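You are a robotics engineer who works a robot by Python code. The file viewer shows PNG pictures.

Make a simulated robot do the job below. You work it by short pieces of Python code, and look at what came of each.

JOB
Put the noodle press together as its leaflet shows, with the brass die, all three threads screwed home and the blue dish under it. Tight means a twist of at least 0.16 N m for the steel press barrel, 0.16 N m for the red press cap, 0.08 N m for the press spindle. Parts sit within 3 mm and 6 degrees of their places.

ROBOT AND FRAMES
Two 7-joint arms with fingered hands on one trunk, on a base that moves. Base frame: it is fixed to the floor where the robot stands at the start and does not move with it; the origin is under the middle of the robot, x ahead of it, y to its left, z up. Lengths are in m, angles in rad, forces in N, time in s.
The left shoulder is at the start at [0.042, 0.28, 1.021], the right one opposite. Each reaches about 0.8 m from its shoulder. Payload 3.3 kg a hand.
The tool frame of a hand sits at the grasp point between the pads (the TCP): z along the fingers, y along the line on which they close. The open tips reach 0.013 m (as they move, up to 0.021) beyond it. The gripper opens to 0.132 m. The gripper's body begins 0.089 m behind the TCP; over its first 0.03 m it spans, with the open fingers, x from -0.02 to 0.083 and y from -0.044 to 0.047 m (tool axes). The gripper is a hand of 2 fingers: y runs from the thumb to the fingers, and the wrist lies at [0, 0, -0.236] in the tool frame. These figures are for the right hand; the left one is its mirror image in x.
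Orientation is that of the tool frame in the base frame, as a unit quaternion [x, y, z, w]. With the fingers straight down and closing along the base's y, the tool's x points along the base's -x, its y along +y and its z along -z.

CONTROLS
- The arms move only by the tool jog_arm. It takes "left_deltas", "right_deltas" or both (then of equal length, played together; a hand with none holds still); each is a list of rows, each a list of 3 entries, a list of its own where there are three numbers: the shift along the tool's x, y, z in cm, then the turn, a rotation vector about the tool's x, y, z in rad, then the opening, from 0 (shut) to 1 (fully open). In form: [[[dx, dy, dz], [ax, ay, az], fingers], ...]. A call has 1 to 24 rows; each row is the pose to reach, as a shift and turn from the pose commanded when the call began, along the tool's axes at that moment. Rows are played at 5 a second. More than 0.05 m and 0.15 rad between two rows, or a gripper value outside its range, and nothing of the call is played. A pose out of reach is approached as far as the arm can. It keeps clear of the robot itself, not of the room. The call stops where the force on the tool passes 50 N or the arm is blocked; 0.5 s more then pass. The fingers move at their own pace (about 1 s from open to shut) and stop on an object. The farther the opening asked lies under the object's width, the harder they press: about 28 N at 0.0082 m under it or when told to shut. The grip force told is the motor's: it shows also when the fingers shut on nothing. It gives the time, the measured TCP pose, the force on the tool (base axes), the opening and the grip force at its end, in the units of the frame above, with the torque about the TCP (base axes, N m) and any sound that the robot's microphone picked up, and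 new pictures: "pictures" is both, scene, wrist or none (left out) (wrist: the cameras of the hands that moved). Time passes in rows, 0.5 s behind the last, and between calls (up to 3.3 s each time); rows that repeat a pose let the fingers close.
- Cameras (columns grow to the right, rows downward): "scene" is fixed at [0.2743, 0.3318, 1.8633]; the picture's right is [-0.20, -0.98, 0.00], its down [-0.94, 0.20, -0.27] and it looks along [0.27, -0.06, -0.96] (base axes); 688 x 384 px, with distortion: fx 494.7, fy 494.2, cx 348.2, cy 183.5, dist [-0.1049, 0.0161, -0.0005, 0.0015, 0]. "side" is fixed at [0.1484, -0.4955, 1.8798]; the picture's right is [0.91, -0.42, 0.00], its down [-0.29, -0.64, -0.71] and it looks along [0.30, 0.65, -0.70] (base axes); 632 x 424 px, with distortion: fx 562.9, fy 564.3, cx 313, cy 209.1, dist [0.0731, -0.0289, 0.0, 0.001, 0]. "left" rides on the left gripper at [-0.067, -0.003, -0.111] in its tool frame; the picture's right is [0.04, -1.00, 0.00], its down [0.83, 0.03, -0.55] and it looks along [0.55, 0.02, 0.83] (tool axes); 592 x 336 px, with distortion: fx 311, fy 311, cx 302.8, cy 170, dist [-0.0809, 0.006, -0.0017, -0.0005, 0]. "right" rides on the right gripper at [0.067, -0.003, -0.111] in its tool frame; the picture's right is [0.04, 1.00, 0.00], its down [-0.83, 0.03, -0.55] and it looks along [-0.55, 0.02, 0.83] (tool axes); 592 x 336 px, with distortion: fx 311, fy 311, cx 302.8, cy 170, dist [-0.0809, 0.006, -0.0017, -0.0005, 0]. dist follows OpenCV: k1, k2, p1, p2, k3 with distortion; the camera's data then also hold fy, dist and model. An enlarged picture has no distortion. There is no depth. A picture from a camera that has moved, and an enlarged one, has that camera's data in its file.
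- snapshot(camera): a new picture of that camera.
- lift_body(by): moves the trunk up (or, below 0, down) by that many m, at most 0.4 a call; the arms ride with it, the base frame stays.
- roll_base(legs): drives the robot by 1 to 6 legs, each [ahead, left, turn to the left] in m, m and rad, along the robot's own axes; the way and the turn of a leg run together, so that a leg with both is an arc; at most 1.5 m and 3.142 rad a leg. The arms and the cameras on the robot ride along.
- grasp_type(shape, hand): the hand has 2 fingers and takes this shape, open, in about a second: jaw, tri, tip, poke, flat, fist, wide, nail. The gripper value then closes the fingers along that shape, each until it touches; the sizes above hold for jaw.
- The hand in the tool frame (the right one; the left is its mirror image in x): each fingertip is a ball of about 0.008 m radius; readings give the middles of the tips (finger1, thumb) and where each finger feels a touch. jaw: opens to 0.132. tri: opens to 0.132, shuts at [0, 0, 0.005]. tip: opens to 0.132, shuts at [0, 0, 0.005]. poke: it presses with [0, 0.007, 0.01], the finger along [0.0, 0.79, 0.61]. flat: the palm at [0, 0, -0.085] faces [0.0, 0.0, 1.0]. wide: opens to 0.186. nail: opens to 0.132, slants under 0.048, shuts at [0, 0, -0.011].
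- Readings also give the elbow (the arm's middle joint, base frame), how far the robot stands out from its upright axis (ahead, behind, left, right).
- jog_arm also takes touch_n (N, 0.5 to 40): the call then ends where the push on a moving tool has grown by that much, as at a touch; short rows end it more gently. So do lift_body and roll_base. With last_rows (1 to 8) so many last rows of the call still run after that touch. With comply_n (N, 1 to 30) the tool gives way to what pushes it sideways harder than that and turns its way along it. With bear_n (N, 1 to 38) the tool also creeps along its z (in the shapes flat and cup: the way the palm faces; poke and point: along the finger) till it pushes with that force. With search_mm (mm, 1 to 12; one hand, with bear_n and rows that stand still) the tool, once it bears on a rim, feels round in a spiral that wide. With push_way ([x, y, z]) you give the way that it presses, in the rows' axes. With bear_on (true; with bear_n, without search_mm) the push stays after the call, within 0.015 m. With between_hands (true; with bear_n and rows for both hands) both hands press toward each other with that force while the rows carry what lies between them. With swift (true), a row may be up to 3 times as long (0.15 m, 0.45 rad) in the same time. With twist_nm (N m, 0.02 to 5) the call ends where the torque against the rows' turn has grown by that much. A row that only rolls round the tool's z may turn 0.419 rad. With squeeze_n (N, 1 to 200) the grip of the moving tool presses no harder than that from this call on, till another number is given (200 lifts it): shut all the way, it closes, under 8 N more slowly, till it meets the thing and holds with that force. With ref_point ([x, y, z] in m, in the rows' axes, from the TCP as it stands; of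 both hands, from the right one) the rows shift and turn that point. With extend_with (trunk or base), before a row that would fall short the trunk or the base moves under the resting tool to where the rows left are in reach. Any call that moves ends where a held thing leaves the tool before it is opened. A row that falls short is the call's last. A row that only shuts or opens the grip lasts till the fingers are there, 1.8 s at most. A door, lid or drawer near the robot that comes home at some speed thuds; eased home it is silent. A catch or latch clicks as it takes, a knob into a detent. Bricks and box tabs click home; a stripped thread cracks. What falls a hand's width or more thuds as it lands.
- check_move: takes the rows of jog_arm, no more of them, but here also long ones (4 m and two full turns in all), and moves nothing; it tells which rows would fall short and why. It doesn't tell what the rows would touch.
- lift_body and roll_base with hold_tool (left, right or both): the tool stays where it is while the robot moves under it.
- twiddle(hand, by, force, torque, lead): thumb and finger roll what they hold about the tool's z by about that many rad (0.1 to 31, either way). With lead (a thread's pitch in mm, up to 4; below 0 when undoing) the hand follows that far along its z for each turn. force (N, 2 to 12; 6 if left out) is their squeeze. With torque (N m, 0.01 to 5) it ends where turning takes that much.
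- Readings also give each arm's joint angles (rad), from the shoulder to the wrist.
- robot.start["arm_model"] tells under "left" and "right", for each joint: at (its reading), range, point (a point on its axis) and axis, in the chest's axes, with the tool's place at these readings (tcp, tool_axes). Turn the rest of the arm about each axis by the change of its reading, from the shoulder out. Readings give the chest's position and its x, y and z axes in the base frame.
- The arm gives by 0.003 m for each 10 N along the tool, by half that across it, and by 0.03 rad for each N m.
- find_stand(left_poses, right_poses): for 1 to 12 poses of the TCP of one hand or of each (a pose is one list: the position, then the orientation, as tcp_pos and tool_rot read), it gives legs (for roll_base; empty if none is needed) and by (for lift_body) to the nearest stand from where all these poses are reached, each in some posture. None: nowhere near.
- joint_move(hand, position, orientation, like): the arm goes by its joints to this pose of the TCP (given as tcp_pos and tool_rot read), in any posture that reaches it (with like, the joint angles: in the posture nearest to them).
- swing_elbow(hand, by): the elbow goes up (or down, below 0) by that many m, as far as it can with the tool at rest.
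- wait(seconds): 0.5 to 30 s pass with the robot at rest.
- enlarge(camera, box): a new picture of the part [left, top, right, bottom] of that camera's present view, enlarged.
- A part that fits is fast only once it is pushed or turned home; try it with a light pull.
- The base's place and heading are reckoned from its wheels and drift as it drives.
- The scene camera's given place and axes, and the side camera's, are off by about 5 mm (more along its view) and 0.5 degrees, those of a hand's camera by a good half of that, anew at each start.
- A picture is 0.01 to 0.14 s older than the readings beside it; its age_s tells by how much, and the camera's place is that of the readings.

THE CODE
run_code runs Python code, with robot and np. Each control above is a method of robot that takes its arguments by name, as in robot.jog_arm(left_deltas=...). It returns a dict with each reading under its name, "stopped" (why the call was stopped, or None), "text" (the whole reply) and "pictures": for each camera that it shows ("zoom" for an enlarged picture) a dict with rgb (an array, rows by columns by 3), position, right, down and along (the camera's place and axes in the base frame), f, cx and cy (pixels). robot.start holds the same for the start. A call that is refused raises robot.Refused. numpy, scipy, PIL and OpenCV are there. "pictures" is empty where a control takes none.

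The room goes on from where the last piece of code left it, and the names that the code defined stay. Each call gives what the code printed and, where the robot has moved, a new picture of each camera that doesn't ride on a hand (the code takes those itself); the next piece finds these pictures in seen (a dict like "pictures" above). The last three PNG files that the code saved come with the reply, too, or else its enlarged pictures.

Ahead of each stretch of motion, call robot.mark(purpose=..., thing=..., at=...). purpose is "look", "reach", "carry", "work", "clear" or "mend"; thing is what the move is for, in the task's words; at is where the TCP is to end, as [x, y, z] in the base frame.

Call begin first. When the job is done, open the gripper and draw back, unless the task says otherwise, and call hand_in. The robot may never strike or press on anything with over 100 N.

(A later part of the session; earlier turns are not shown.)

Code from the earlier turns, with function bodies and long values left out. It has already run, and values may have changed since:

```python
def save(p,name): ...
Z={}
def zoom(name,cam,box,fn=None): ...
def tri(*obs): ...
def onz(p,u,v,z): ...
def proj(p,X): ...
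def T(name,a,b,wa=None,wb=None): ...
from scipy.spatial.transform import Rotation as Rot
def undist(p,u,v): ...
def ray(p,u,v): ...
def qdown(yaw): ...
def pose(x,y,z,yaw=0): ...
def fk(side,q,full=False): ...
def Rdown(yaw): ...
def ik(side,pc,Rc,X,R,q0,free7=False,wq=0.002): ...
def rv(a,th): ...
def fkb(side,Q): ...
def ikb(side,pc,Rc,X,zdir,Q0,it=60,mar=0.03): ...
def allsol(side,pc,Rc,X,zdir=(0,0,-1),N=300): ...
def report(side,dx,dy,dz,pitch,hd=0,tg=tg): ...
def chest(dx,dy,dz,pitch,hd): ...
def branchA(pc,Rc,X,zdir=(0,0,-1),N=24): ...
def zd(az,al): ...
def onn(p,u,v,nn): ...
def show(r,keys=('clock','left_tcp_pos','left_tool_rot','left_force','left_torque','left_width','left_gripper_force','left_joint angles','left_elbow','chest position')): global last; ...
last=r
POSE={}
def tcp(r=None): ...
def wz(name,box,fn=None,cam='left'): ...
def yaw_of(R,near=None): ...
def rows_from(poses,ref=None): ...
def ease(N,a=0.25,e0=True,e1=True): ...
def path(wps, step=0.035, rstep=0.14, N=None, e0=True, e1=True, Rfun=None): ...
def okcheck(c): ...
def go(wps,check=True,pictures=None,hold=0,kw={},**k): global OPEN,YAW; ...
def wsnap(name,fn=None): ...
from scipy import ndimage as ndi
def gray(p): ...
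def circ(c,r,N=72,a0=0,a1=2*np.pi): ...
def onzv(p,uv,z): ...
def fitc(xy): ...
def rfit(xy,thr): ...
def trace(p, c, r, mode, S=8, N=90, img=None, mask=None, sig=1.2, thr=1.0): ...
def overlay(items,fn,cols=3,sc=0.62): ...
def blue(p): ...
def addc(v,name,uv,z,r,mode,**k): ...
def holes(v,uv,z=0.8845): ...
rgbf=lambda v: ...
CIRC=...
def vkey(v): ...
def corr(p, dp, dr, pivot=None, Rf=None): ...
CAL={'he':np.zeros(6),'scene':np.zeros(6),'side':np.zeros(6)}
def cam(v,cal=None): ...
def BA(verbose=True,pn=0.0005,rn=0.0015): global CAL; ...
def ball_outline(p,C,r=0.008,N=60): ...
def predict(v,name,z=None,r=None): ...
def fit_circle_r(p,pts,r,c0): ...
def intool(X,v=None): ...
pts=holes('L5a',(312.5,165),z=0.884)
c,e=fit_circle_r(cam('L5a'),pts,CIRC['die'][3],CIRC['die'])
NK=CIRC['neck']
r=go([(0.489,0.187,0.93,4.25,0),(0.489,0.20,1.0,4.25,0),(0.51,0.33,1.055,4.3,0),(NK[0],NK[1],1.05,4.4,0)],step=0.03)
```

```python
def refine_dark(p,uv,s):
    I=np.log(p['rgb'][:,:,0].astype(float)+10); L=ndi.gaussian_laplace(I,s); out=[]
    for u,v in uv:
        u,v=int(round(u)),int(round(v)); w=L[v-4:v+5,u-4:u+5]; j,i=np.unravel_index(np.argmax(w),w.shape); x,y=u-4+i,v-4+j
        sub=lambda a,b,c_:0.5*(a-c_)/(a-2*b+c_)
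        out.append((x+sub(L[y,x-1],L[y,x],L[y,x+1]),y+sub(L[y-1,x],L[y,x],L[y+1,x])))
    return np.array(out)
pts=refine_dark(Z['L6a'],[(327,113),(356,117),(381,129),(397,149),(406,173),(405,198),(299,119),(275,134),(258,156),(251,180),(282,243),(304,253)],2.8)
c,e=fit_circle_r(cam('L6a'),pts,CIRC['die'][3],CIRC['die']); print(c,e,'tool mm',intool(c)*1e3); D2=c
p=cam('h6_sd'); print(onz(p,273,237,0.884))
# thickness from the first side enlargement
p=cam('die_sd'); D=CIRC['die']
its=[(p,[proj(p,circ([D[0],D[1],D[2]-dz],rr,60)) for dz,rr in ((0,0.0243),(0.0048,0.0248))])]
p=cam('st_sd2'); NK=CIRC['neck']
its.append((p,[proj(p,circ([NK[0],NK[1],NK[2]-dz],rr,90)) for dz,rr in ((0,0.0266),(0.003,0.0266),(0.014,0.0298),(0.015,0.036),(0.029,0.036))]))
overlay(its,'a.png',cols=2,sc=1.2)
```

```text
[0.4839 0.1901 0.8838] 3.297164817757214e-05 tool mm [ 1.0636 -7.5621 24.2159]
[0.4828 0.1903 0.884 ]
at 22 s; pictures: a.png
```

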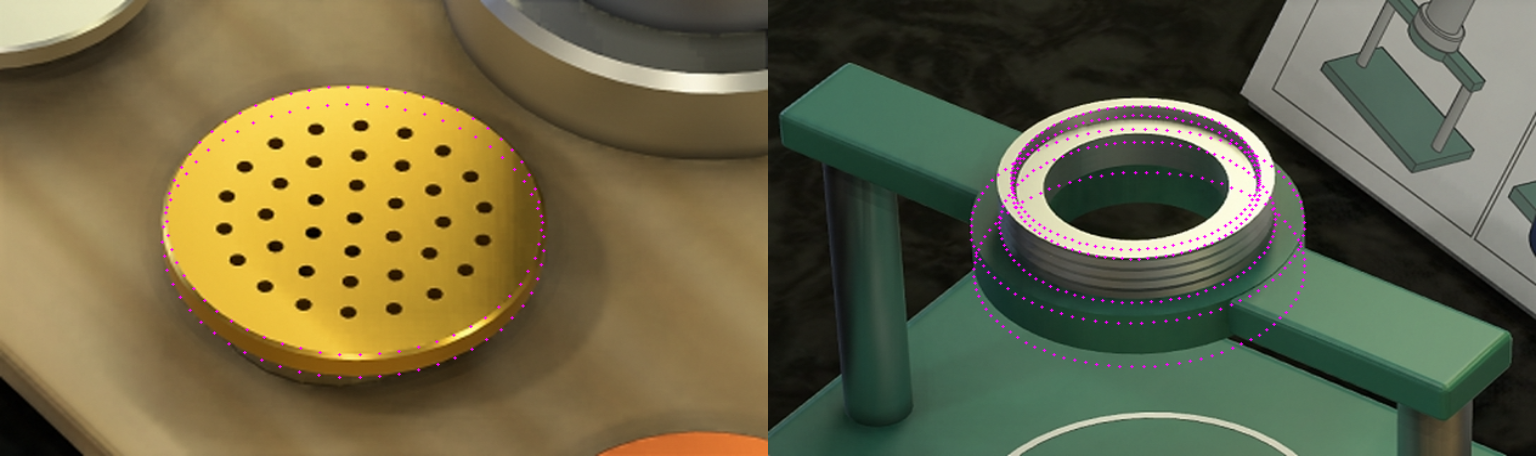

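```python
robot.mark(purpose='mend',thing='brass die',at=[float(D2[0]),float(D2[1]),0.886])
Z3=[0,0,0]
rows=[[[0.05,-0.3,0],Z3,0.47],[[0.1,-0.65,0.2],Z3,0.47],[[0.1,-0.69,0.8],Z3,0.47],[[0.1,-0.69,1.7],Z3,0.47],[[0.1,-0.69,2.2],Z3,0.45]]
r=robot.jog_arm(left_deltas=rows); show(r); OPEN=0.45; print(r['left_fingertips'])
wz('L7a',[190,75,420,215],'a.png')
pts=holes('L7a',(303,168),z=0.884)
c,e=fit_circle_r(cam('L7a'),pts,CIRC['die'][3],D2); print(c,e,'tool mm',intool(c)*1e3)
```

```text
stopped: None
clock 24.0 | tcp_pos [0.4845, 0.1894, 0.8882] | tool_rot [0.85, 0.526, 0.001, 0.001] | force [0.9, 0.6, 0.2] | torque [-0.04, -0.01, 0.01] | width 0.0598 | gripper_force 0.0 | joint angles [1.538, 0.258, 2.358, 1.977, 0.848, -0.319, 2.51] | elbow [0.5411, 0.0486, 1.3264] | chest position [0.1294, -0.1836, 1.3564]
[[-0.0003, 0.0376, 0.005], [-0.0004, -0.039, 0.0048]]
L7a 18 18 [0.4789 0.1882] 0.017008072744084436
[0.4822 0.1909 0.8843] 1.4943628063629881e-05 tool mm [ 0.2997 -2.7621  3.9239]
at 24 s; pictures: scene, side, a.png
```

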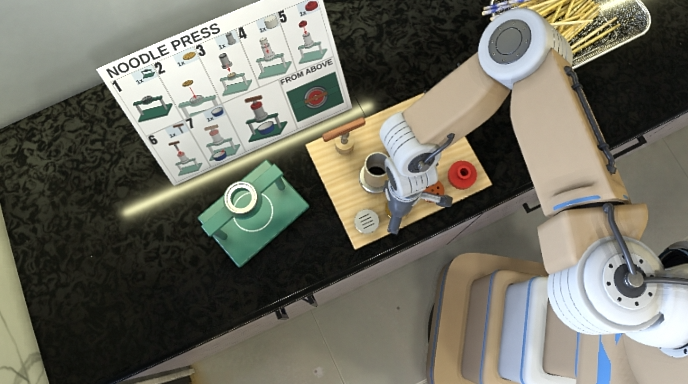

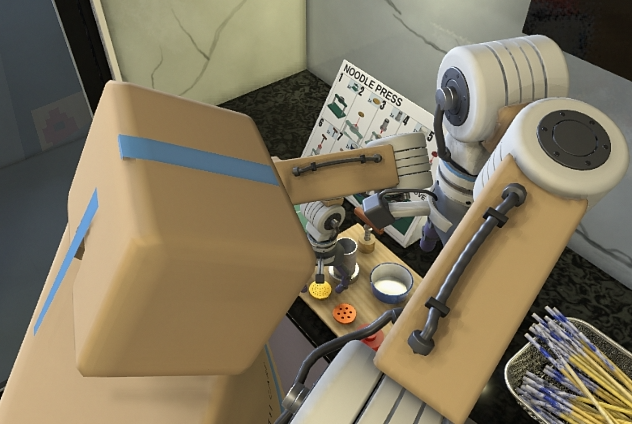

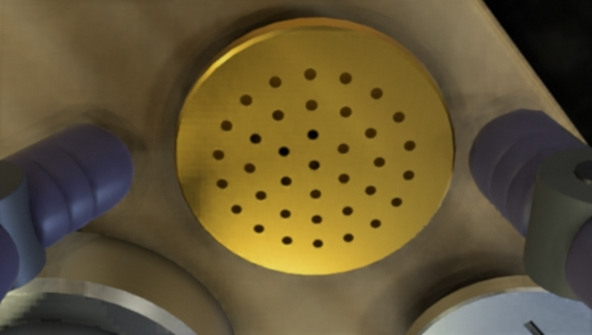

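```python
d=[0.03,-0.2,0.2]
r=robot.jog_arm(left_deltas=[[d,Z3,0.45],[d,Z3,0.45],[d,Z3,0.0],[d,Z3,0.0]],squeeze_n=5); show(r); OPEN=0.0
print(r.get('left_touch'),r['left_fingertips'],r.get('left_mean force'))
wz('L8a',[190,75,420,215],'a.png')
pts=holes('L8a',(303,172),z=0.884)
c,e=fit_circle_r(cam('L8a'),pts,CIRC['die'][3],D2); print(c,e,'tool mm',intool(c)*1e3)
```

```text
stopped: None
clock 25.8 | tcp_pos [0.4833, 0.1899, 0.8851] | tool_rot [0.85, 0.526, 0.001, 0.001] | force [-0.1, 0.5, -0.5] | torque [0.02, 0.0, 0.0] | width 0.0455 | gripper_force 4.8 | joint angles [1.529, 0.264, 2.361, 1.974, 0.848, -0.326, 2.508] | elbow [0.5378, 0.0482, 1.3236] | chest position [0.1294, -0.1834, 1.3564]
[[0.0004, 0.0237, 0.0051], [-0.0001, -0.025, 0.0049]] [[0.0001, 0.0303, 0.0052], [-0.0003, -0.0313, 0.0048]] [-0.16, -0.01, -0.02]
L8a 18 18 [0.4807 0.1857] 0.017048364985336684
[0.4839 0.1883 0.8846] 1.8079442158375212e-05 tool mm [-1.1695  1.2669  0.5501]
at 26 s; pictures: scene, side, a.png
```

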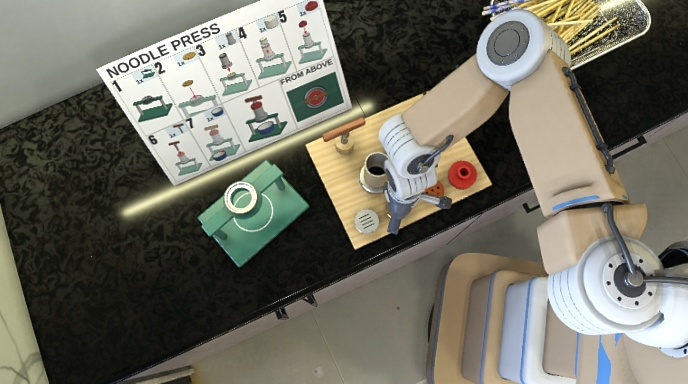

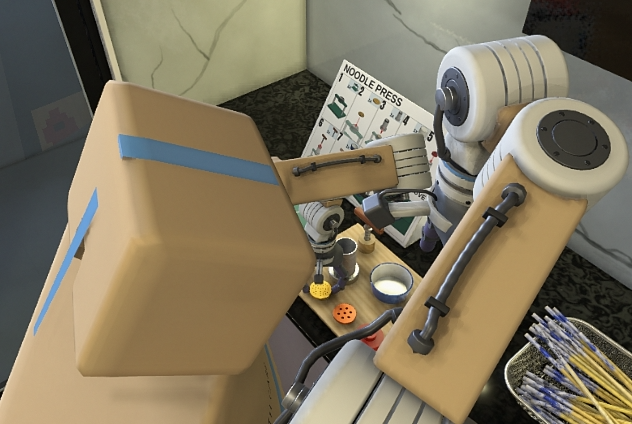

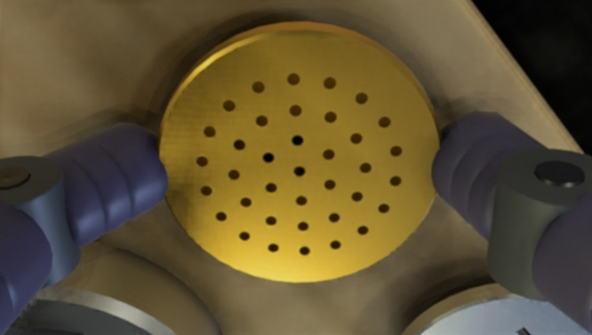

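```python
# nominal camera mount in the tool frame, from all hand pictures
Ms=[];Ps=[]
for v in POSE:
    p=Z[v]; tp,tR=POSE[v]; Ms.append(tR.T@np.c_[p['right'],p['down'],p['along']]); Ps.append(tR.T@(p['position']-tp))
MR=Rot.from_matrix(np.array(Ms)).mean().as_matrix(); MP=np.mean(Ps,0); print(MR.T,MP,np.std(Ps,0))
robot.mark(purpose='carry',thing='brass die',at=[float(NK[0]),float(NK[1]),1.005])
r=robot.jog_arm(left_deltas=[[[0,0,-z],Z3,0.0] for z in (0.3,0.8,1.5,2.3,3.0)]); show(r)
print(r.get('left_touch'),r['left_fingertips'],r.get('left_mean force'))
wz('L9a',[190,75,420,215],'a.png')
def toolcam(v):
    # the picture's camera in a frame that is the tool's with z flipped up (x,-y,-z)
    p=dict(Z[v]); F=np.diag([1.,-1,-1]); he=CAL['he']; Rm=F@Rot.from_rotvec(he[3:]).as_matrix()@MR
    p['position']=F@(MP+he[:3]); p['right'],p['down'],p['along']=Rm.T; return p
def die_in_hand(v,uv):
    Z['tmp']=toolcam(v); pts=holes('tmp',uv,z=-0.002); c,e=fit_circle_r(Z['tmp'],pts,CIRC['die'][3],[0,0,-0.002]); return c*[1e3,-1e3,-1e3],e
print(die_in_hand('L5a',(299.5,168.5)),die_in_hand('L8a',(299.5,171.5)),die_in_hand('L9a',(299.5,171.5)))
```

```text
[[ 0.0414 -0.9991  0.0008]
 [ 0.8333  0.0341 -0.5518]
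 [ 0.5513  0.0235  0.834 ]] [-0.0668 -0.0026 -0.1109] [0.0009 0.0007 0.0005]
stopped: None
clock 27.3 | tcp_pos [0.4843, 0.1914, 0.9152] | tool_rot [0.85, 0.526, 0.001, 0.001] | force [0.3, 0.5, -1.2] | torque [-0.02, 0.01, 0.01] | width 0.0451 | gripper_force 5.4 | joint angles [1.614, 0.255, 2.293, 2.061, 0.887, -0.29, 2.44] | elbow [0.5404, 0.0471, 1.3497] | chest position [0.1294, -0.1834, 1.3564]
[[0.0003, 0.0241, 0.0051], [-0.0001, -0.0247, 0.0047]] [[0.0001, 0.0303, 0.0052], [-0.0003, -0.0313, 0.0048]] None
tmp 18 18 [-0.0004 -0.0002] 0.016662374594349296
tmp 18 18 [ 0.0001 -0.0003] 0.017207896903397198
tmp 18 18 [ 0.0001 -0.0002] 0.017201437075590943
(array([0.925 , 0.2531, 4.3791]), np.float64(2.711757586626093e-05)) (array([-0.5916,  0.2551,  0.7257]), np.float64(9.348084327020894e-06)) (array([-0.6349,  0.2231,  0.7675]), np.float64(1.7500783227553755e-05))
at 27 s; pictures: scene, side, a.png
```

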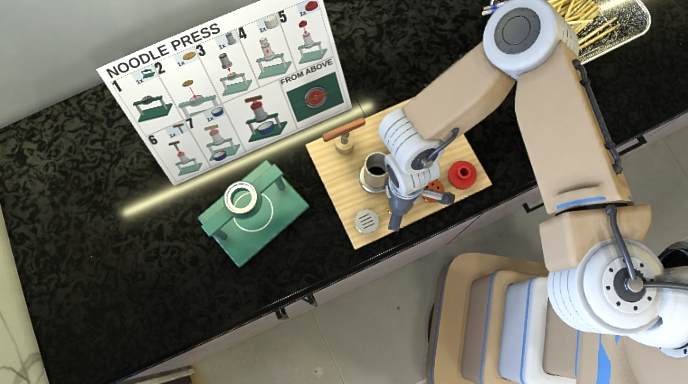

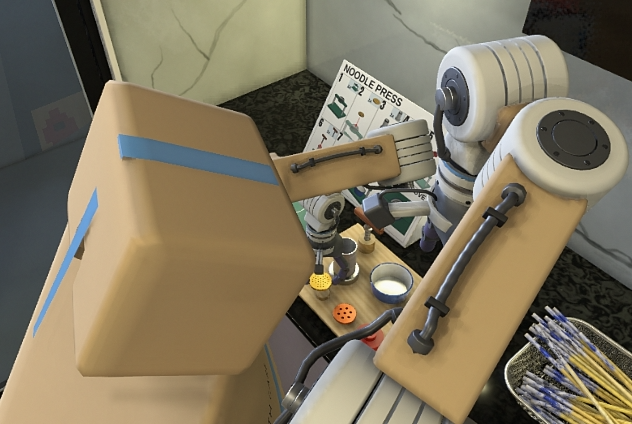

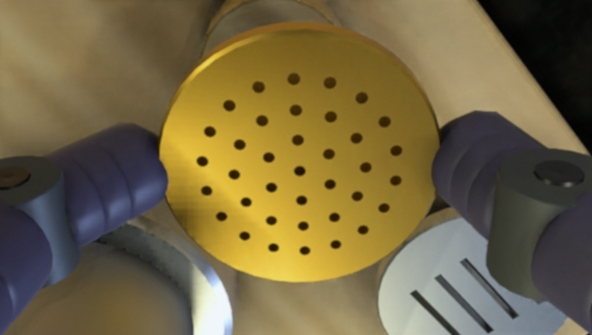

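```python
print(Z['L8a']['position'],Z['L9a']['position'],Z['L7a']['position'],Z['L4a']['position'],Z['L5a']['position'])
r=go([(0.484,0.20,0.995,4.25,0),(0.508,0.33,1.05,4.3,0),(NK[0],NK[1],1.05,4.4,0)],step=0.028)
print(r.get('left_touch'),r['left_fingertips'])
wsnap('L10','b.png'); wz('L10a',[200,30,410,190],'a.png')
```

```text
[0.4514 0.1305 0.9961] [0.451  0.1336 1.0247] [0.452  0.1315 0.9983] [0.4585 0.1249 1.0012] [0.457  0.1272 0.999 ]
stopped: None
clock 31.5 | tcp_pos [0.5394, 0.4802, 1.0511] | tool_rot [0.809, 0.588, 0.0, -0.001] | force [-0.3, 0.7, -0.8] | torque [0.04, 0.02, 0.0] | width 0.045 | gripper_force 4.9 | joint angles [2.18, 1.105, 1.869, 0.918, 0.979, 0.7, 2.588] | elbow [0.4393, 0.2838, 1.4121] | chest position [0.1296, -0.1817, 1.3564]
rows 15 yaw 4.399 tilt [-0.0012  0.0016]
[[0.0002, 0.0249, 0.0046], [0.0002, -0.0239, 0.0045]] [[0.0001, 0.0303, 0.0052], [-0.0003, -0.0313, 0.0048]]
at 31 s; pictures: scene, side, b.png, a.png
```

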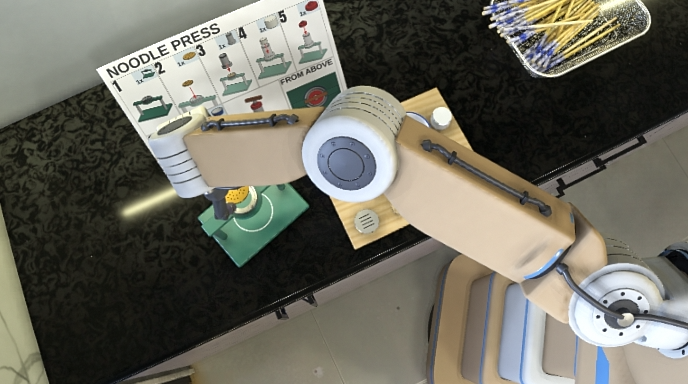

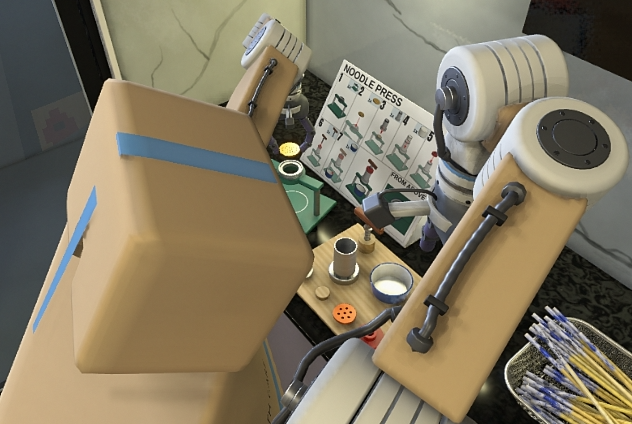

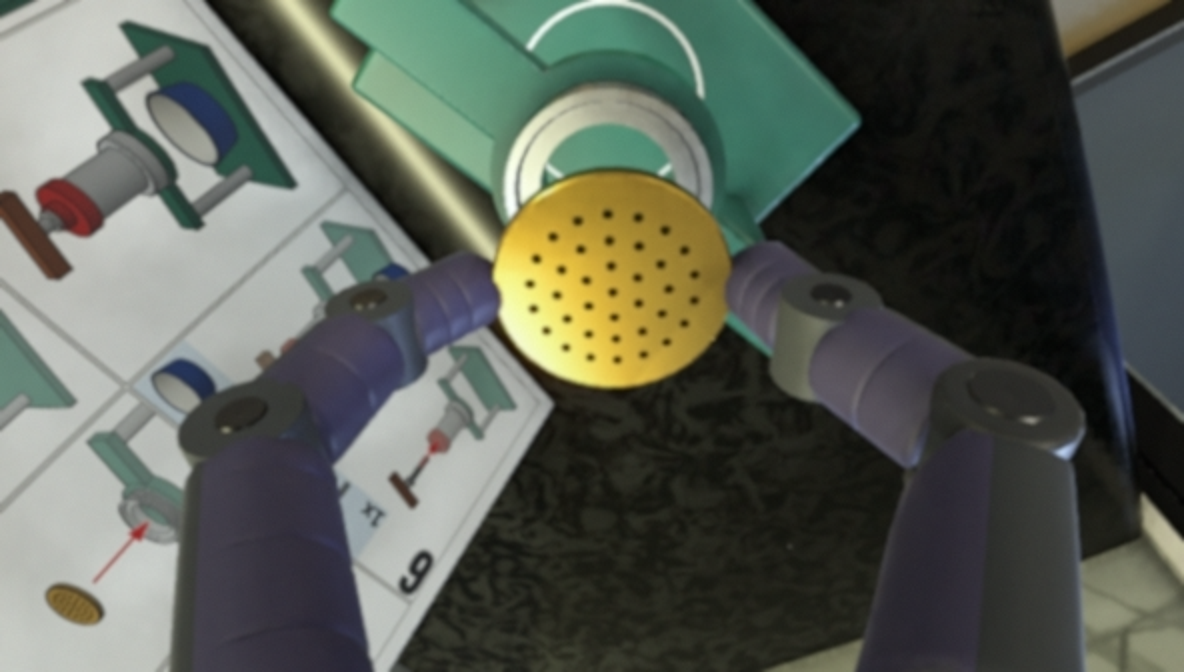

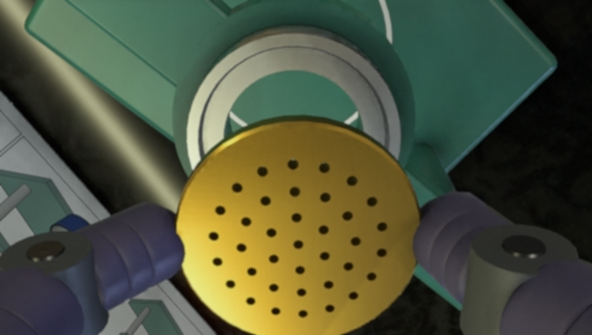

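```python
wz('L10b',[240,25,370,110]); wz('L10c',[245,75,370,200]); zoom('s10_sd','side',[265,135,320,185])
vis=[]
p=toolcam('L10b'); Z['tmp']=p
mask=lambda u,v: np.linalg.norm(onz(p,u,v,-0.001)[:2])>0.028
res={}
for nm,z,rr,mode in (('neck',-0.0595,0.0297,'out'),('seat',-0.0625,0.0199,'in')):
    pts,c,r_=trace(p,[0,0,z],rr,mode,S=14,N=140,mask=mask); c2,e=fit_circle_r(p,pts,CIRC[nm][3],c); print(nm,len(pts),c*1e3,r_,c2*[1e3,-1e3,-1e3],e); vis.append((p,[pts])); res[nm]=pts
u,v=proj(toolcam('L10c'),np.array([0,0,-0.001])); print('die',die_in_hand('L10c',(u,v)))
p=cam('s10_sd'); Z['tmp']=p
X=tcp()[0]; u,v=proj(p,X-[0,0,0.001]); pts=holes('tmp',(u,v),z=X[2]-0.001)
pts2,c,r_=trace(p,NK[:3],0.0297,'out',S=8); print(c,r_)
vis.append((p,[pts,pts2])); overlay(vis,'a.png',cols=3,sc=0.85)
```

```text
neck 72 [  0.8941  -1.4394 -59.5   ] 0.029708094252069904 [ 0.9032  1.4398 59.5235] 2.4712046729268682e-05
seat 58 [  0.8859  -1.423  -62.5   ] 0.019882771989694285 [ 0.8928  1.4232 62.5154] 3.2385496564514214e-05
tmp 18 18 [ 0.0001 -0.0004] 0.01719383314382586
die (array([-0.5896,  0.3531,  0.8167]), np.float64(3.350429638990229e-05))
tmp 18 18 [0.5391 0.4795] 0.017105250799426985
[0.5404 0.4804 0.9915] 0.029749446362304484
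at 31 s; pictures: a.png
```

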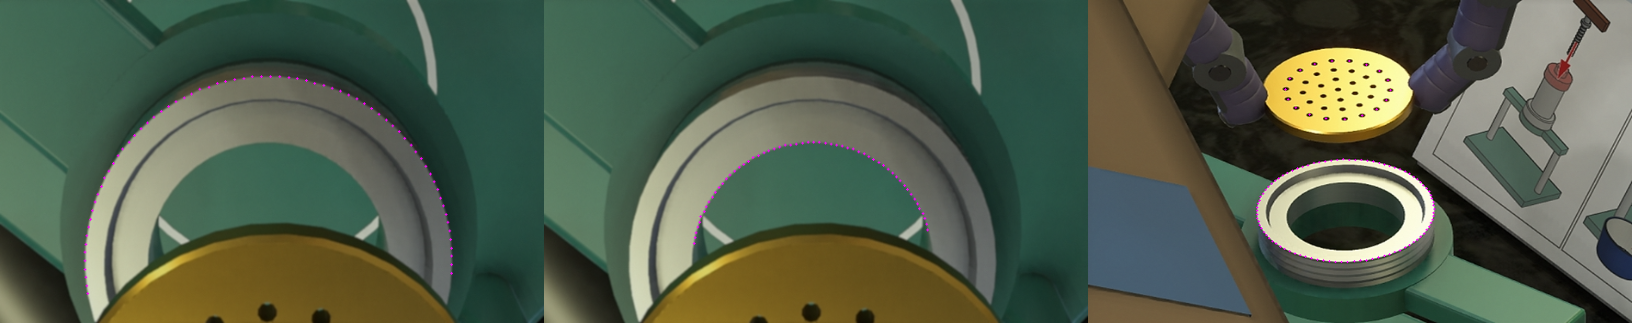

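```python
r=robot.jog_arm(left_deltas=[[[0.145*min(1,z/3),0.105*min(1,z/3),z],Z3,0.0] for z in (0.6,1.7,2.9,3.8,4.2)]); show(r)
wz('L11a',[215,60,400,205],'a.png'); zoom('s11_sd','side',[265,140,320,190],'b.png')
p=toolcam('L11a'); vis=[]
mask=lambda u,v: np.linalg.norm(onz(p,u,v,-0.003)[:2]-[-0.0006,-0.0003])>0.0262 and onz(p,u,v,-0.0175)[0]<-0.008
for nm,z,rr,mode in (('neck',-0.0175,0.0297,'out'),):
    pts,c,r_=trace(p,[0,0,z],rr,mode,S=10,N=140,mask=mask); c2,e=fit_circle_r(p,pts,CIRC[nm][3],c); print(nm,len(pts),c*1e3,r_,c2*[1e3,-1e3,-1e3],e); vis.append((p,[pts]))
u,v=proj(p,np.array([0,0,-0.001])); print('die',die_in_hand('L11a',(u,v)))
p=cam('s11_sd'); Z['tmp']=p
zt=NK[2]+0.0175-0.0008; u,v=proj(p,np.array([NK[0],NK[1],zt])); pts=holes('tmp',(u,v),z=zt)
vis.append((p,[pts])); overlay(vis,'c.png',cols=2,sc=0.85)
```

```text
stopped: None
clock 32.8 | tcp_pos [0.5398, 0.4816, 1.0081] | tool_rot [0.809, 0.588, -0.001, 0.0] | force [0.4, -0.3, -0.6] | torque [-0.01, -0.01, -0.03] | width 0.045 | gripper_force 4.6 | joint angles [2.012, 1.173, 2.091, 0.866, 0.871, 0.689, 2.538] | elbow [0.4379, 0.291, 1.3832] | chest position [0.1296, -0.1816, 1.3564]
neck 52 [  0.1213  -1.1349 -17.5   ] 0.029997731592637758 [-0.4835  1.1133 16.2685] 5.644159413245924e-05
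tmp 18 18 [ 0.     -0.0004] 0.017200904710058248
die (array([-0.6528,  0.3613,  0.7709]), np.float64(3.1273505388561645e-05))
tmp 18 18 [0.5391 0.4793] 0.017067839253273372
at 33 s; pictures: scene, side, a.png, b.png, c.png
```

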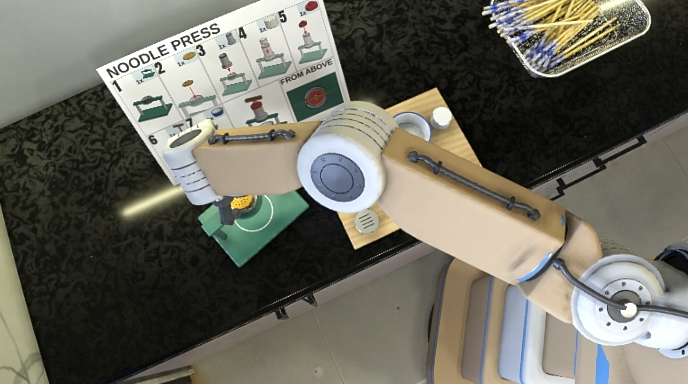

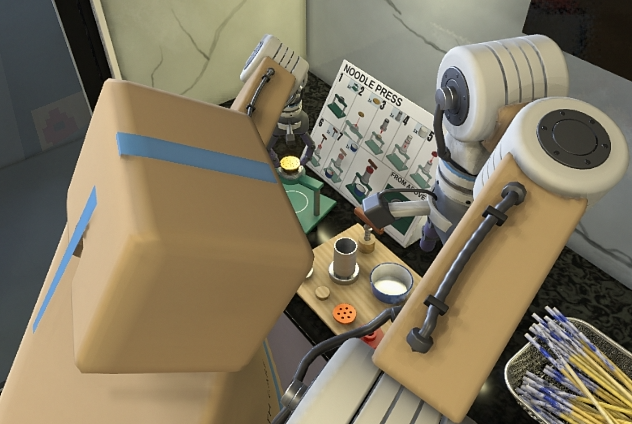

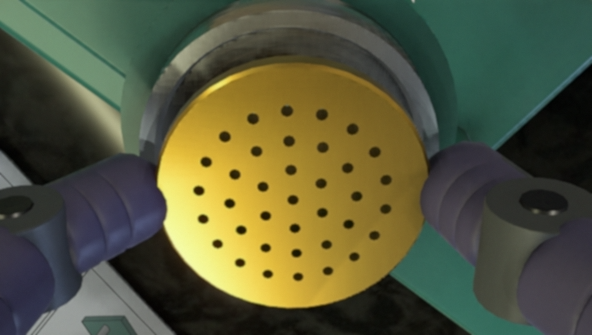

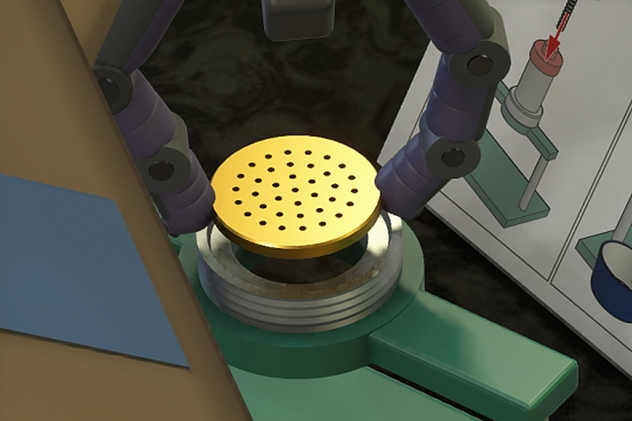

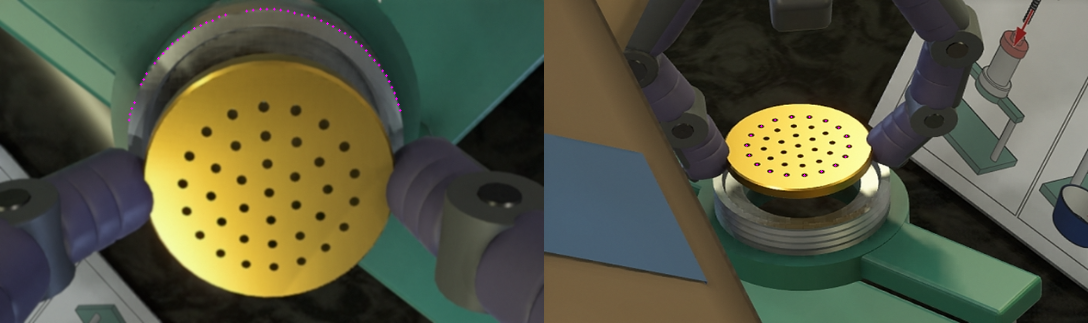

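```python
r=robot.jog_arm(left_deltas=[[[0.025,0.075,z],Z3,0.0] for z in (0.1,0.2,0.3,0.4,0.48,0.56,0.64)],touch_n=2.0); show(r)
print(r.get('left_touch'),r['left_fingertips'])
wz('L12a',[215,60,400,205],'a.png'); zoom('s12_sd','side',[265,140,320,190],'b.png')
p=toolcam('L12a'); vis=[]
mask=lambda u,v: np.linalg.norm(onz(p,u,v,-0.003)[:2]-[-0.0006,-0.0003])>0.0262 and onz(p,u,v,-0.012)[0]<-0.008
pts,c,r_=trace(p,[0,0,-0.012],0.0297,'out',S=8,N=140,mask=mask); c2,e=fit_circle_r(p,pts,CIRC['neck'][3],c); print(len(pts),c*1e3,r_,c2*[1e3,-1e3,-1e3],e)
u,v=proj(p,np.array([0,0,-0.001])); print('die',die_in_hand('L12a',(u,v)))
```

```text
stopped: stopped in row 7 (left hand): the force on the tool changed by as much as was asked; the commanded pose now lies on the row's line, as far along as the tool got
clock 35.0 | tcp_pos [0.5412, 0.4799, 1.0031] | tool_rot [0.809, 0.588, -0.001, 0.0] | force [-0.5, 0.2, -0.3] | torque [-0.01, 0.0, 0.04] | width 0.045 | gripper_force 4.8 | joint angles [1.988, 1.178, 2.129, 0.859, 0.85, 0.691, 2.531] | elbow [0.4397, 0.2916, 1.3777] | chest position [0.1296, -0.1818, 1.3564]
[[-0.0001, 0.0245, 0.0052], [-0.0003, -0.0249, 0.0053]] [[0.0001, 0.0303, 0.0052], [-0.0003, -0.0313, 0.0048]]
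57 [  0.5018   0.6151 -12.    ] 0.030120831879759537 [-0.3661 -0.6218 10.3171] 6.708859337272856e-05
tmp 18 18 [ 0.     -0.0004] 0.017205754648684762
die (array([-0.681 ,  0.369 ,  0.7393]), np.float64(3.459013517993436e-05))
at 35 s; pictures: scene, side, a.png, b.png
```

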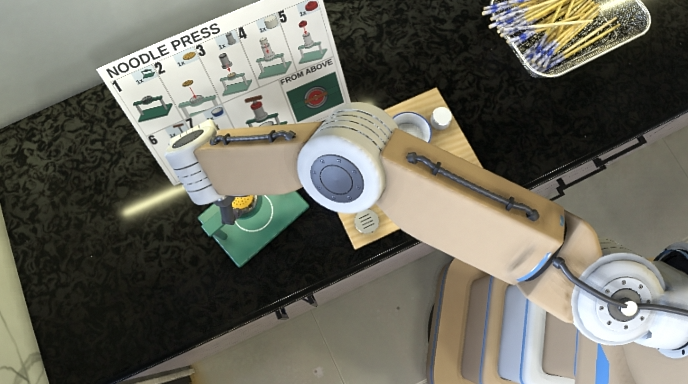

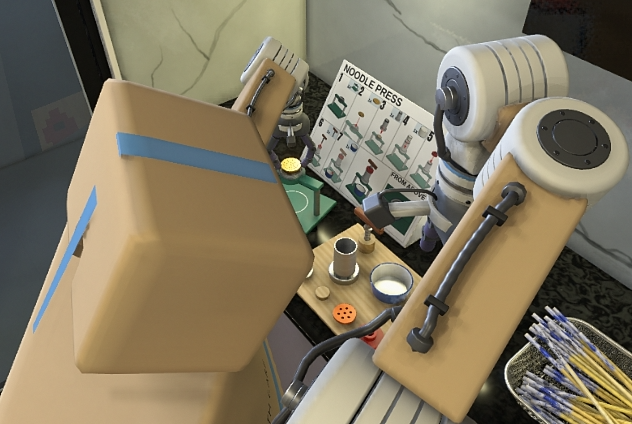

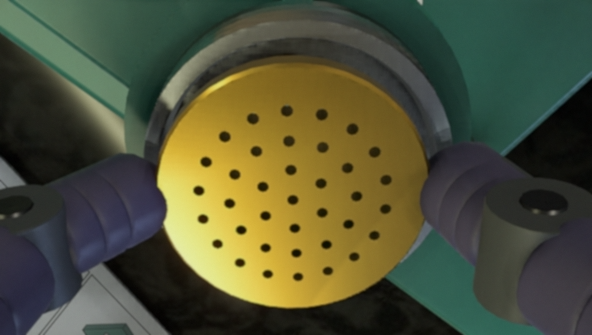

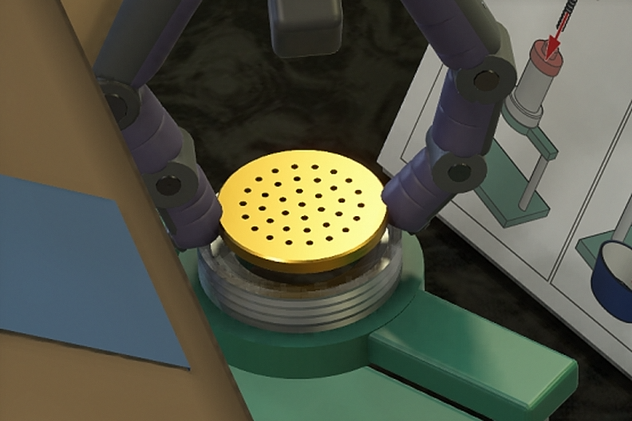

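```python
d=[0.02,-0.06,0.0]
r=robot.jog_arm(left_deltas=[[d,Z3,0.0],[d,Z3,0.0],[d,Z3,0.44],[d,Z3,0.44]]); show(r); OPEN=0.44; print(r['text'][-300:])
wz('L13a',[215,50,400,195],'a.png'); zoom('s13_sd','side',[265,140,320,190],'b.png')
p=toolcam('L13a'); u,v=proj(p,np.array([0,0,-0.0085])); Z['tmp']=p
pts=holes('tmp',(u,v),z=-0.0085); print(fit_circle_r(p,pts,CIRC['die'][3],[0,0,-0.008]))
```

```text
stopped: None
clock 36.4 | tcp_pos [0.5403, 0.4799, 1.003] | tool_rot [0.809, 0.588, -0.001, 0.0] | force [0.7, -1.1, -0.2] | torque [-0.02, 0.03, 0.0] | width 0.0578 | gripper_force 0.0 | joint angles [1.984, 1.18, 2.133, 0.857, 0.85, 0.691, 2.529] | elbow [0.4397, 0.2916, 1.3777] | chest position [0.1295, -0.1818, 1.3564]
 the tool's z of: [6.109, -1.571]
trunk travel left (down, up): [-0.638, 0.123]
robot x, y, heading: [0.1248, -0.1855, -0.393]
stands out: [0.339, 0.311, 0.823, 0.342]
chest position: [0.1295, -0.1818, 1.3564]
chest axes: [[0.9245, -0.3811, -0.0047], [0.3811, 0.9245, -0.0035], [0.0057, 0.0014, 1.0]]
tmp 18 18 [-0.0008 -0.0006] 0.016941709596535508
(array([-0.0005, -0.0006, -0.009 ]), np.float64(1.970504948733866e-05))
at 36 s; pictures: scene, side, a.png, b.png
```

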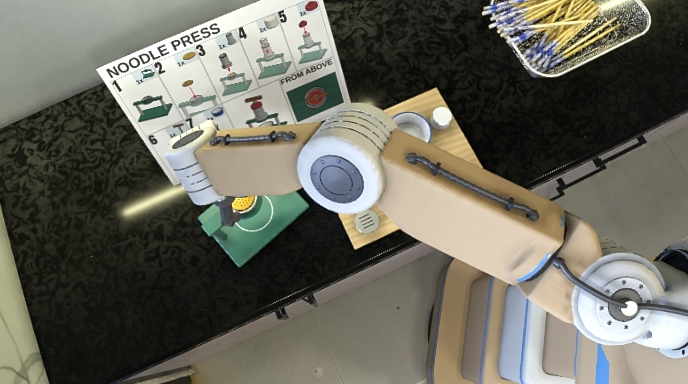

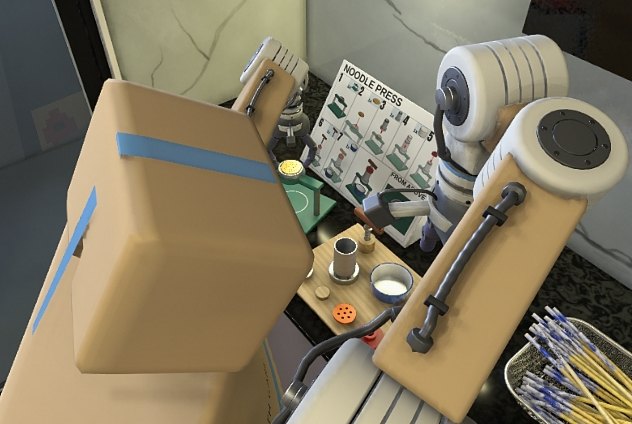

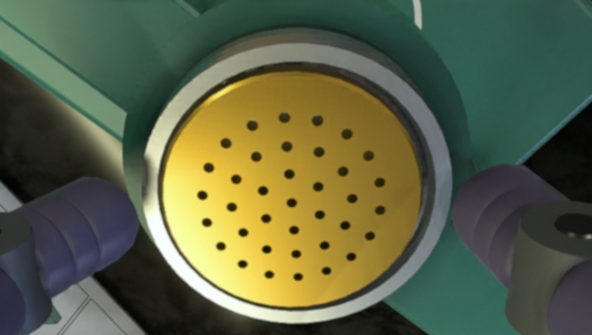

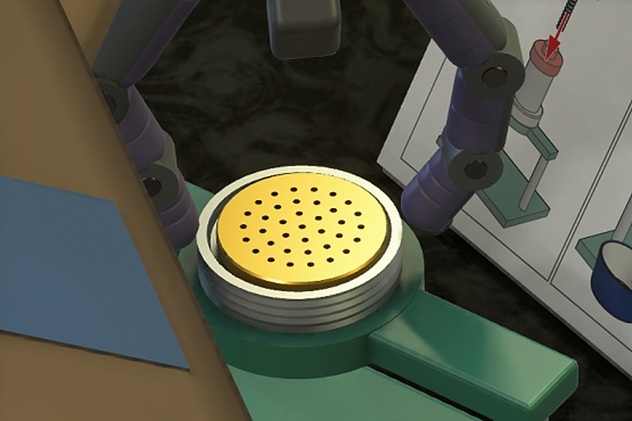

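```python
B_=CIRC['bar']
robot.mark(purpose='reach',thing='steel press barrel',at=[float(B_[0]),float(B_[1]),0.939])
r=go([(0.5404,0.478,1.035,4.4,0.5),(0.548,0.35,1.06,4.4,0.56),(B_[0],B_[1]+0.004,1.01,4.4,0.56),(B_[0],B_[1],0.975,4.4,0.56),(B_[0],B_[1],0.939,4.4,0.52)],step=0.032)
wsnap('L14','b.png'); wz('L14a',[190,90,430,300],'a.png')
def rim_in_hand(v,z,r=None,mode='ridge',sig=3,S=14,c0=(0,0),mask=None,img=None,fn=None):
    p=toolcam(v); pts,c,r_=trace(p,[c0[0],-c0[1],-z],r,mode,S=S,N=120,sig=sig,mask=mask,img=img); c2,e=fit_circle_r(p,pts,r,c)
    if fn: overlay([(p,[pts])],fn,cols=1,sc=1.0)
    print(v,'n',len(pts),'in tool mm',c2*[1e3,-1e3,-1e3],'rms %.2f'%(e*1e3),'| at z given',c*[1e3,-1e3,-1e3],'r %.2f'%(r_*1e3)); return c2*[1,-1,-1]
c=rim_in_hand('L14a',-0.025,B_[3],fn='c.png')
```

```text
stopped: None
clock 40.2 | tcp_pos [0.5566, 0.2184, 0.9397] | tool_rot [0.809, 0.588, 0.0, 0.0] | force [-0.4, 0.2, 0.8] | torque [0.01, 0.01, -0.01] | width 0.0689 | gripper_force 0.1 | joint angles [1.731, 0.325, 2.25, 1.803, 0.829, -0.012, 2.717] | elbow [0.5427, 0.0711, 1.384] | chest position [0.129, -0.1826, 1.3591]
rows 14 yaw 4.399 tilt [0. 0.]
L14a n 120 in tool mm [ -1.1446   0.2885 -24.8537] rms 0.07 | at z given [ -1.2502   0.286  -25.    ] r 23.69
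at 40 s; pictures: scene, side, b.png, a.png, c.png
```

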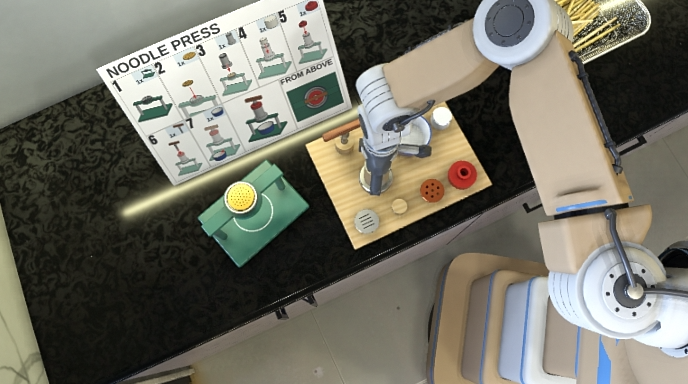

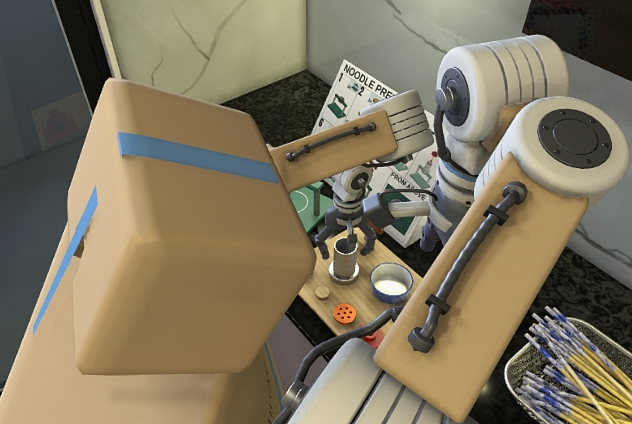

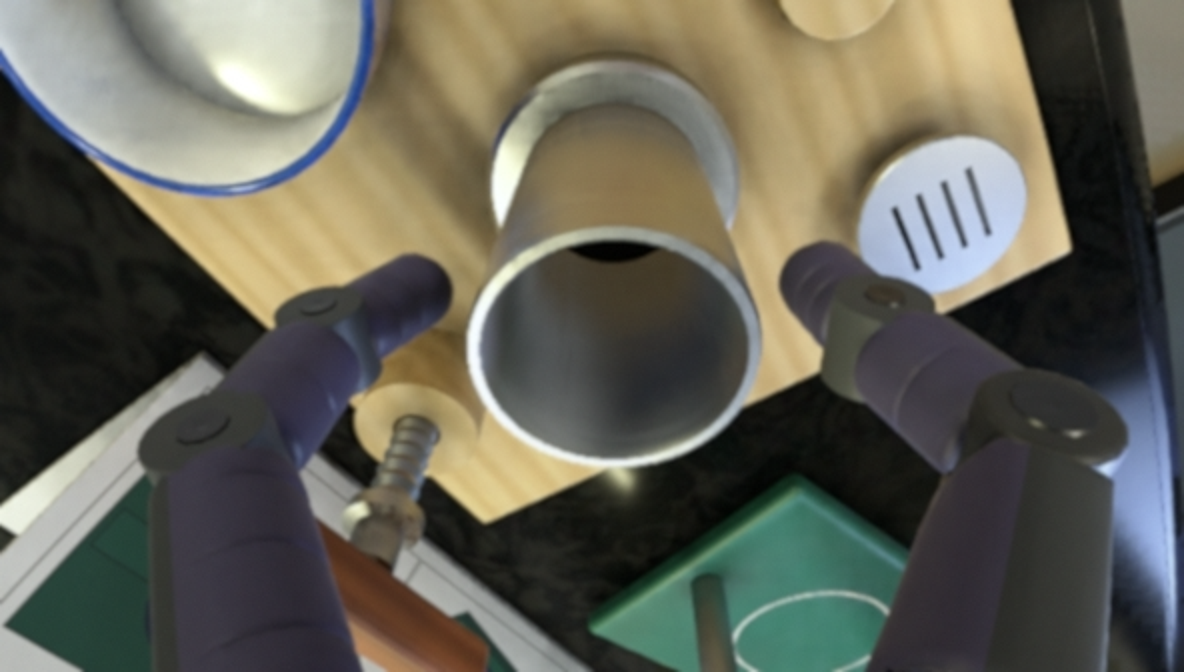

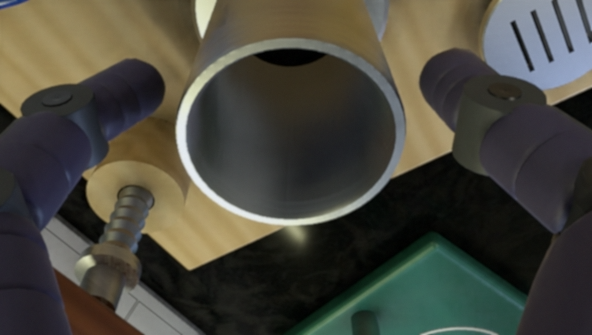

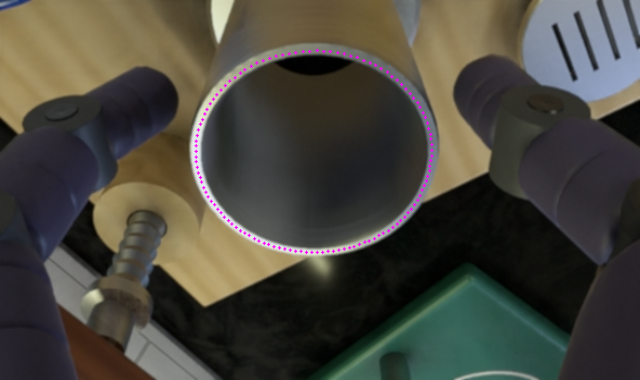

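```python
wz('L14c',[225,15,390,130])
d=[-0.11,0,0]
r=robot.jog_arm(left_deltas=[[d,Z3,0.46],[d,Z3,0.42],[d,Z3,0.0],[d,Z3,0.0]],squeeze_n=22); show(r); OPEN=0
print(r.get('left_touch'),r['left_fingertips'],r.get('left_mean force'))
wz('L15a',[190,90,430,300]); wz('L15c',[225,15,390,130],'b.png')
c=rim_in_hand('L15a',-0.025,B_[3],fn='c.png')
```

```text
stopped: None
clock 41.8 | tcp_pos [0.5579, 0.2171, 0.9399] | tool_rot [0.809, 0.588, -0.001, 0.001] | force [0.5, -0.9, 0.2] | torque [-0.03, -0.04, -0.02] | width 0.0464 | gripper_force 22.0 | joint angles [1.731, 0.321, 2.251, 1.806, 0.827, -0.014, 2.719] | elbow [0.541, 0.0702, 1.3843] | chest position [0.1291, -0.1824, 1.3591]
[[0.0011, 0.0253, 0.005], [-0.0007, -0.0268, 0.0041]] [[0.0001, 0.0299, 0.0057], [0.0006, -0.0308, 0.004]] [-0.24, -0.04, 0.12]
L15a n 120 in tool mm [ -0.1555   0.182  -25.3358] rms 0.08 | at z given [  0.0924   0.1869 -25.    ] r 23.82
at 42 s; pictures: scene, side, b.png, c.png
```

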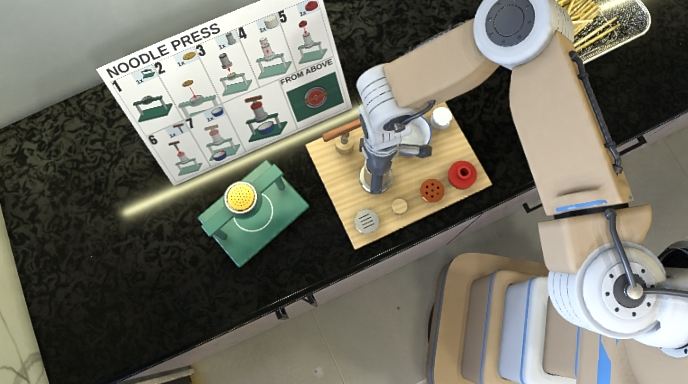

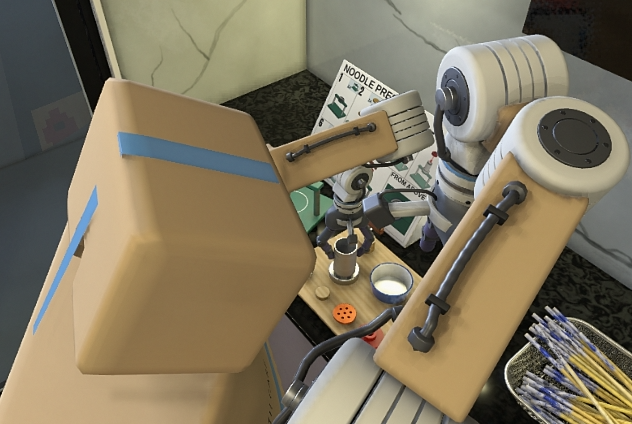

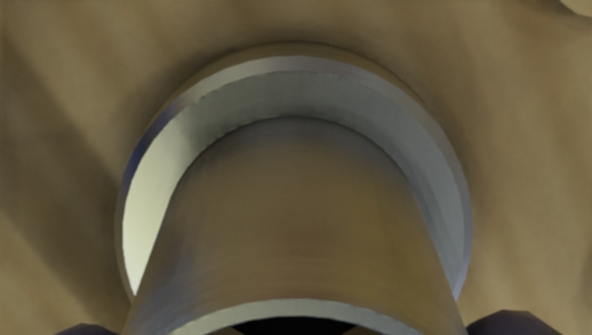

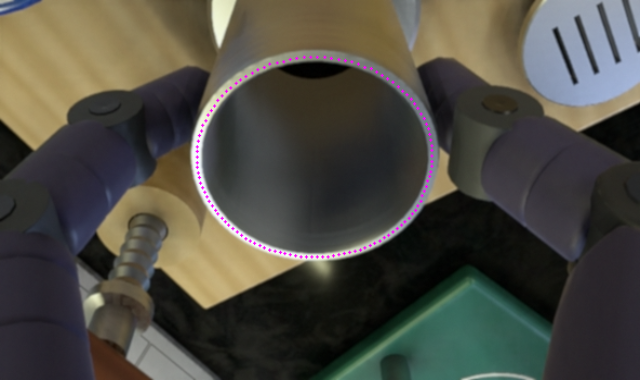

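```python
robot.mark(purpose='carry',thing='steel press barrel',at=[float(NK[0]),float(NK[1]),1.06])
r=go([(0.557,0.218,0.975,4.4,0),(0.555,0.245,1.06,4.45,0),(0.548,0.36,1.10,4.55,0),(NK[0],NK[1],1.088,4.65,0)],step=0.026)
print(r.get('left_touch'),r['left_fingertips'])
wz('L16a',[190,90,430,300]); wz('L16c',[225,15,390,130],'a.png'); zoom('s16_sd','side',[255,105,335,190],'b.png')
c=rim_in_hand('L16a',-0.025,B_[3])
```

```text
stopped: None
clock 46.0 | tcp_pos [0.5384, 0.4816, 1.0869] | tool_rot [0.728, 0.685, 0.003, -0.002] | force [-1.1, -0.1, -5.4] | torque [-0.01, 0.0, 0.03] | width 0.0453 | gripper_force 21.8 | joint angles [2.417, 1.03, 1.782, 1.031, 0.831, 0.799, 2.698] | elbow [0.4322, 0.2743, 1.4476] | chest position [0.129, -0.1808, 1.3564]
rows 15 yaw 4.652 tilt [0.0016 0.007 ]
[[0.0004, 0.0241, 0.0045], [-0.0012, -0.0249, 0.0046]] [[0.0001, 0.0299, 0.0057], [0.0003, -0.0304, 0.0035]]
L16a n 118 in tool mm [ -0.4971   0.5349 -25.2642] rms 0.08 | at z given [ -0.3034   0.5399 -25.    ] r 23.80
at 46 s; pictures: scene, side, a.png, b.png
```

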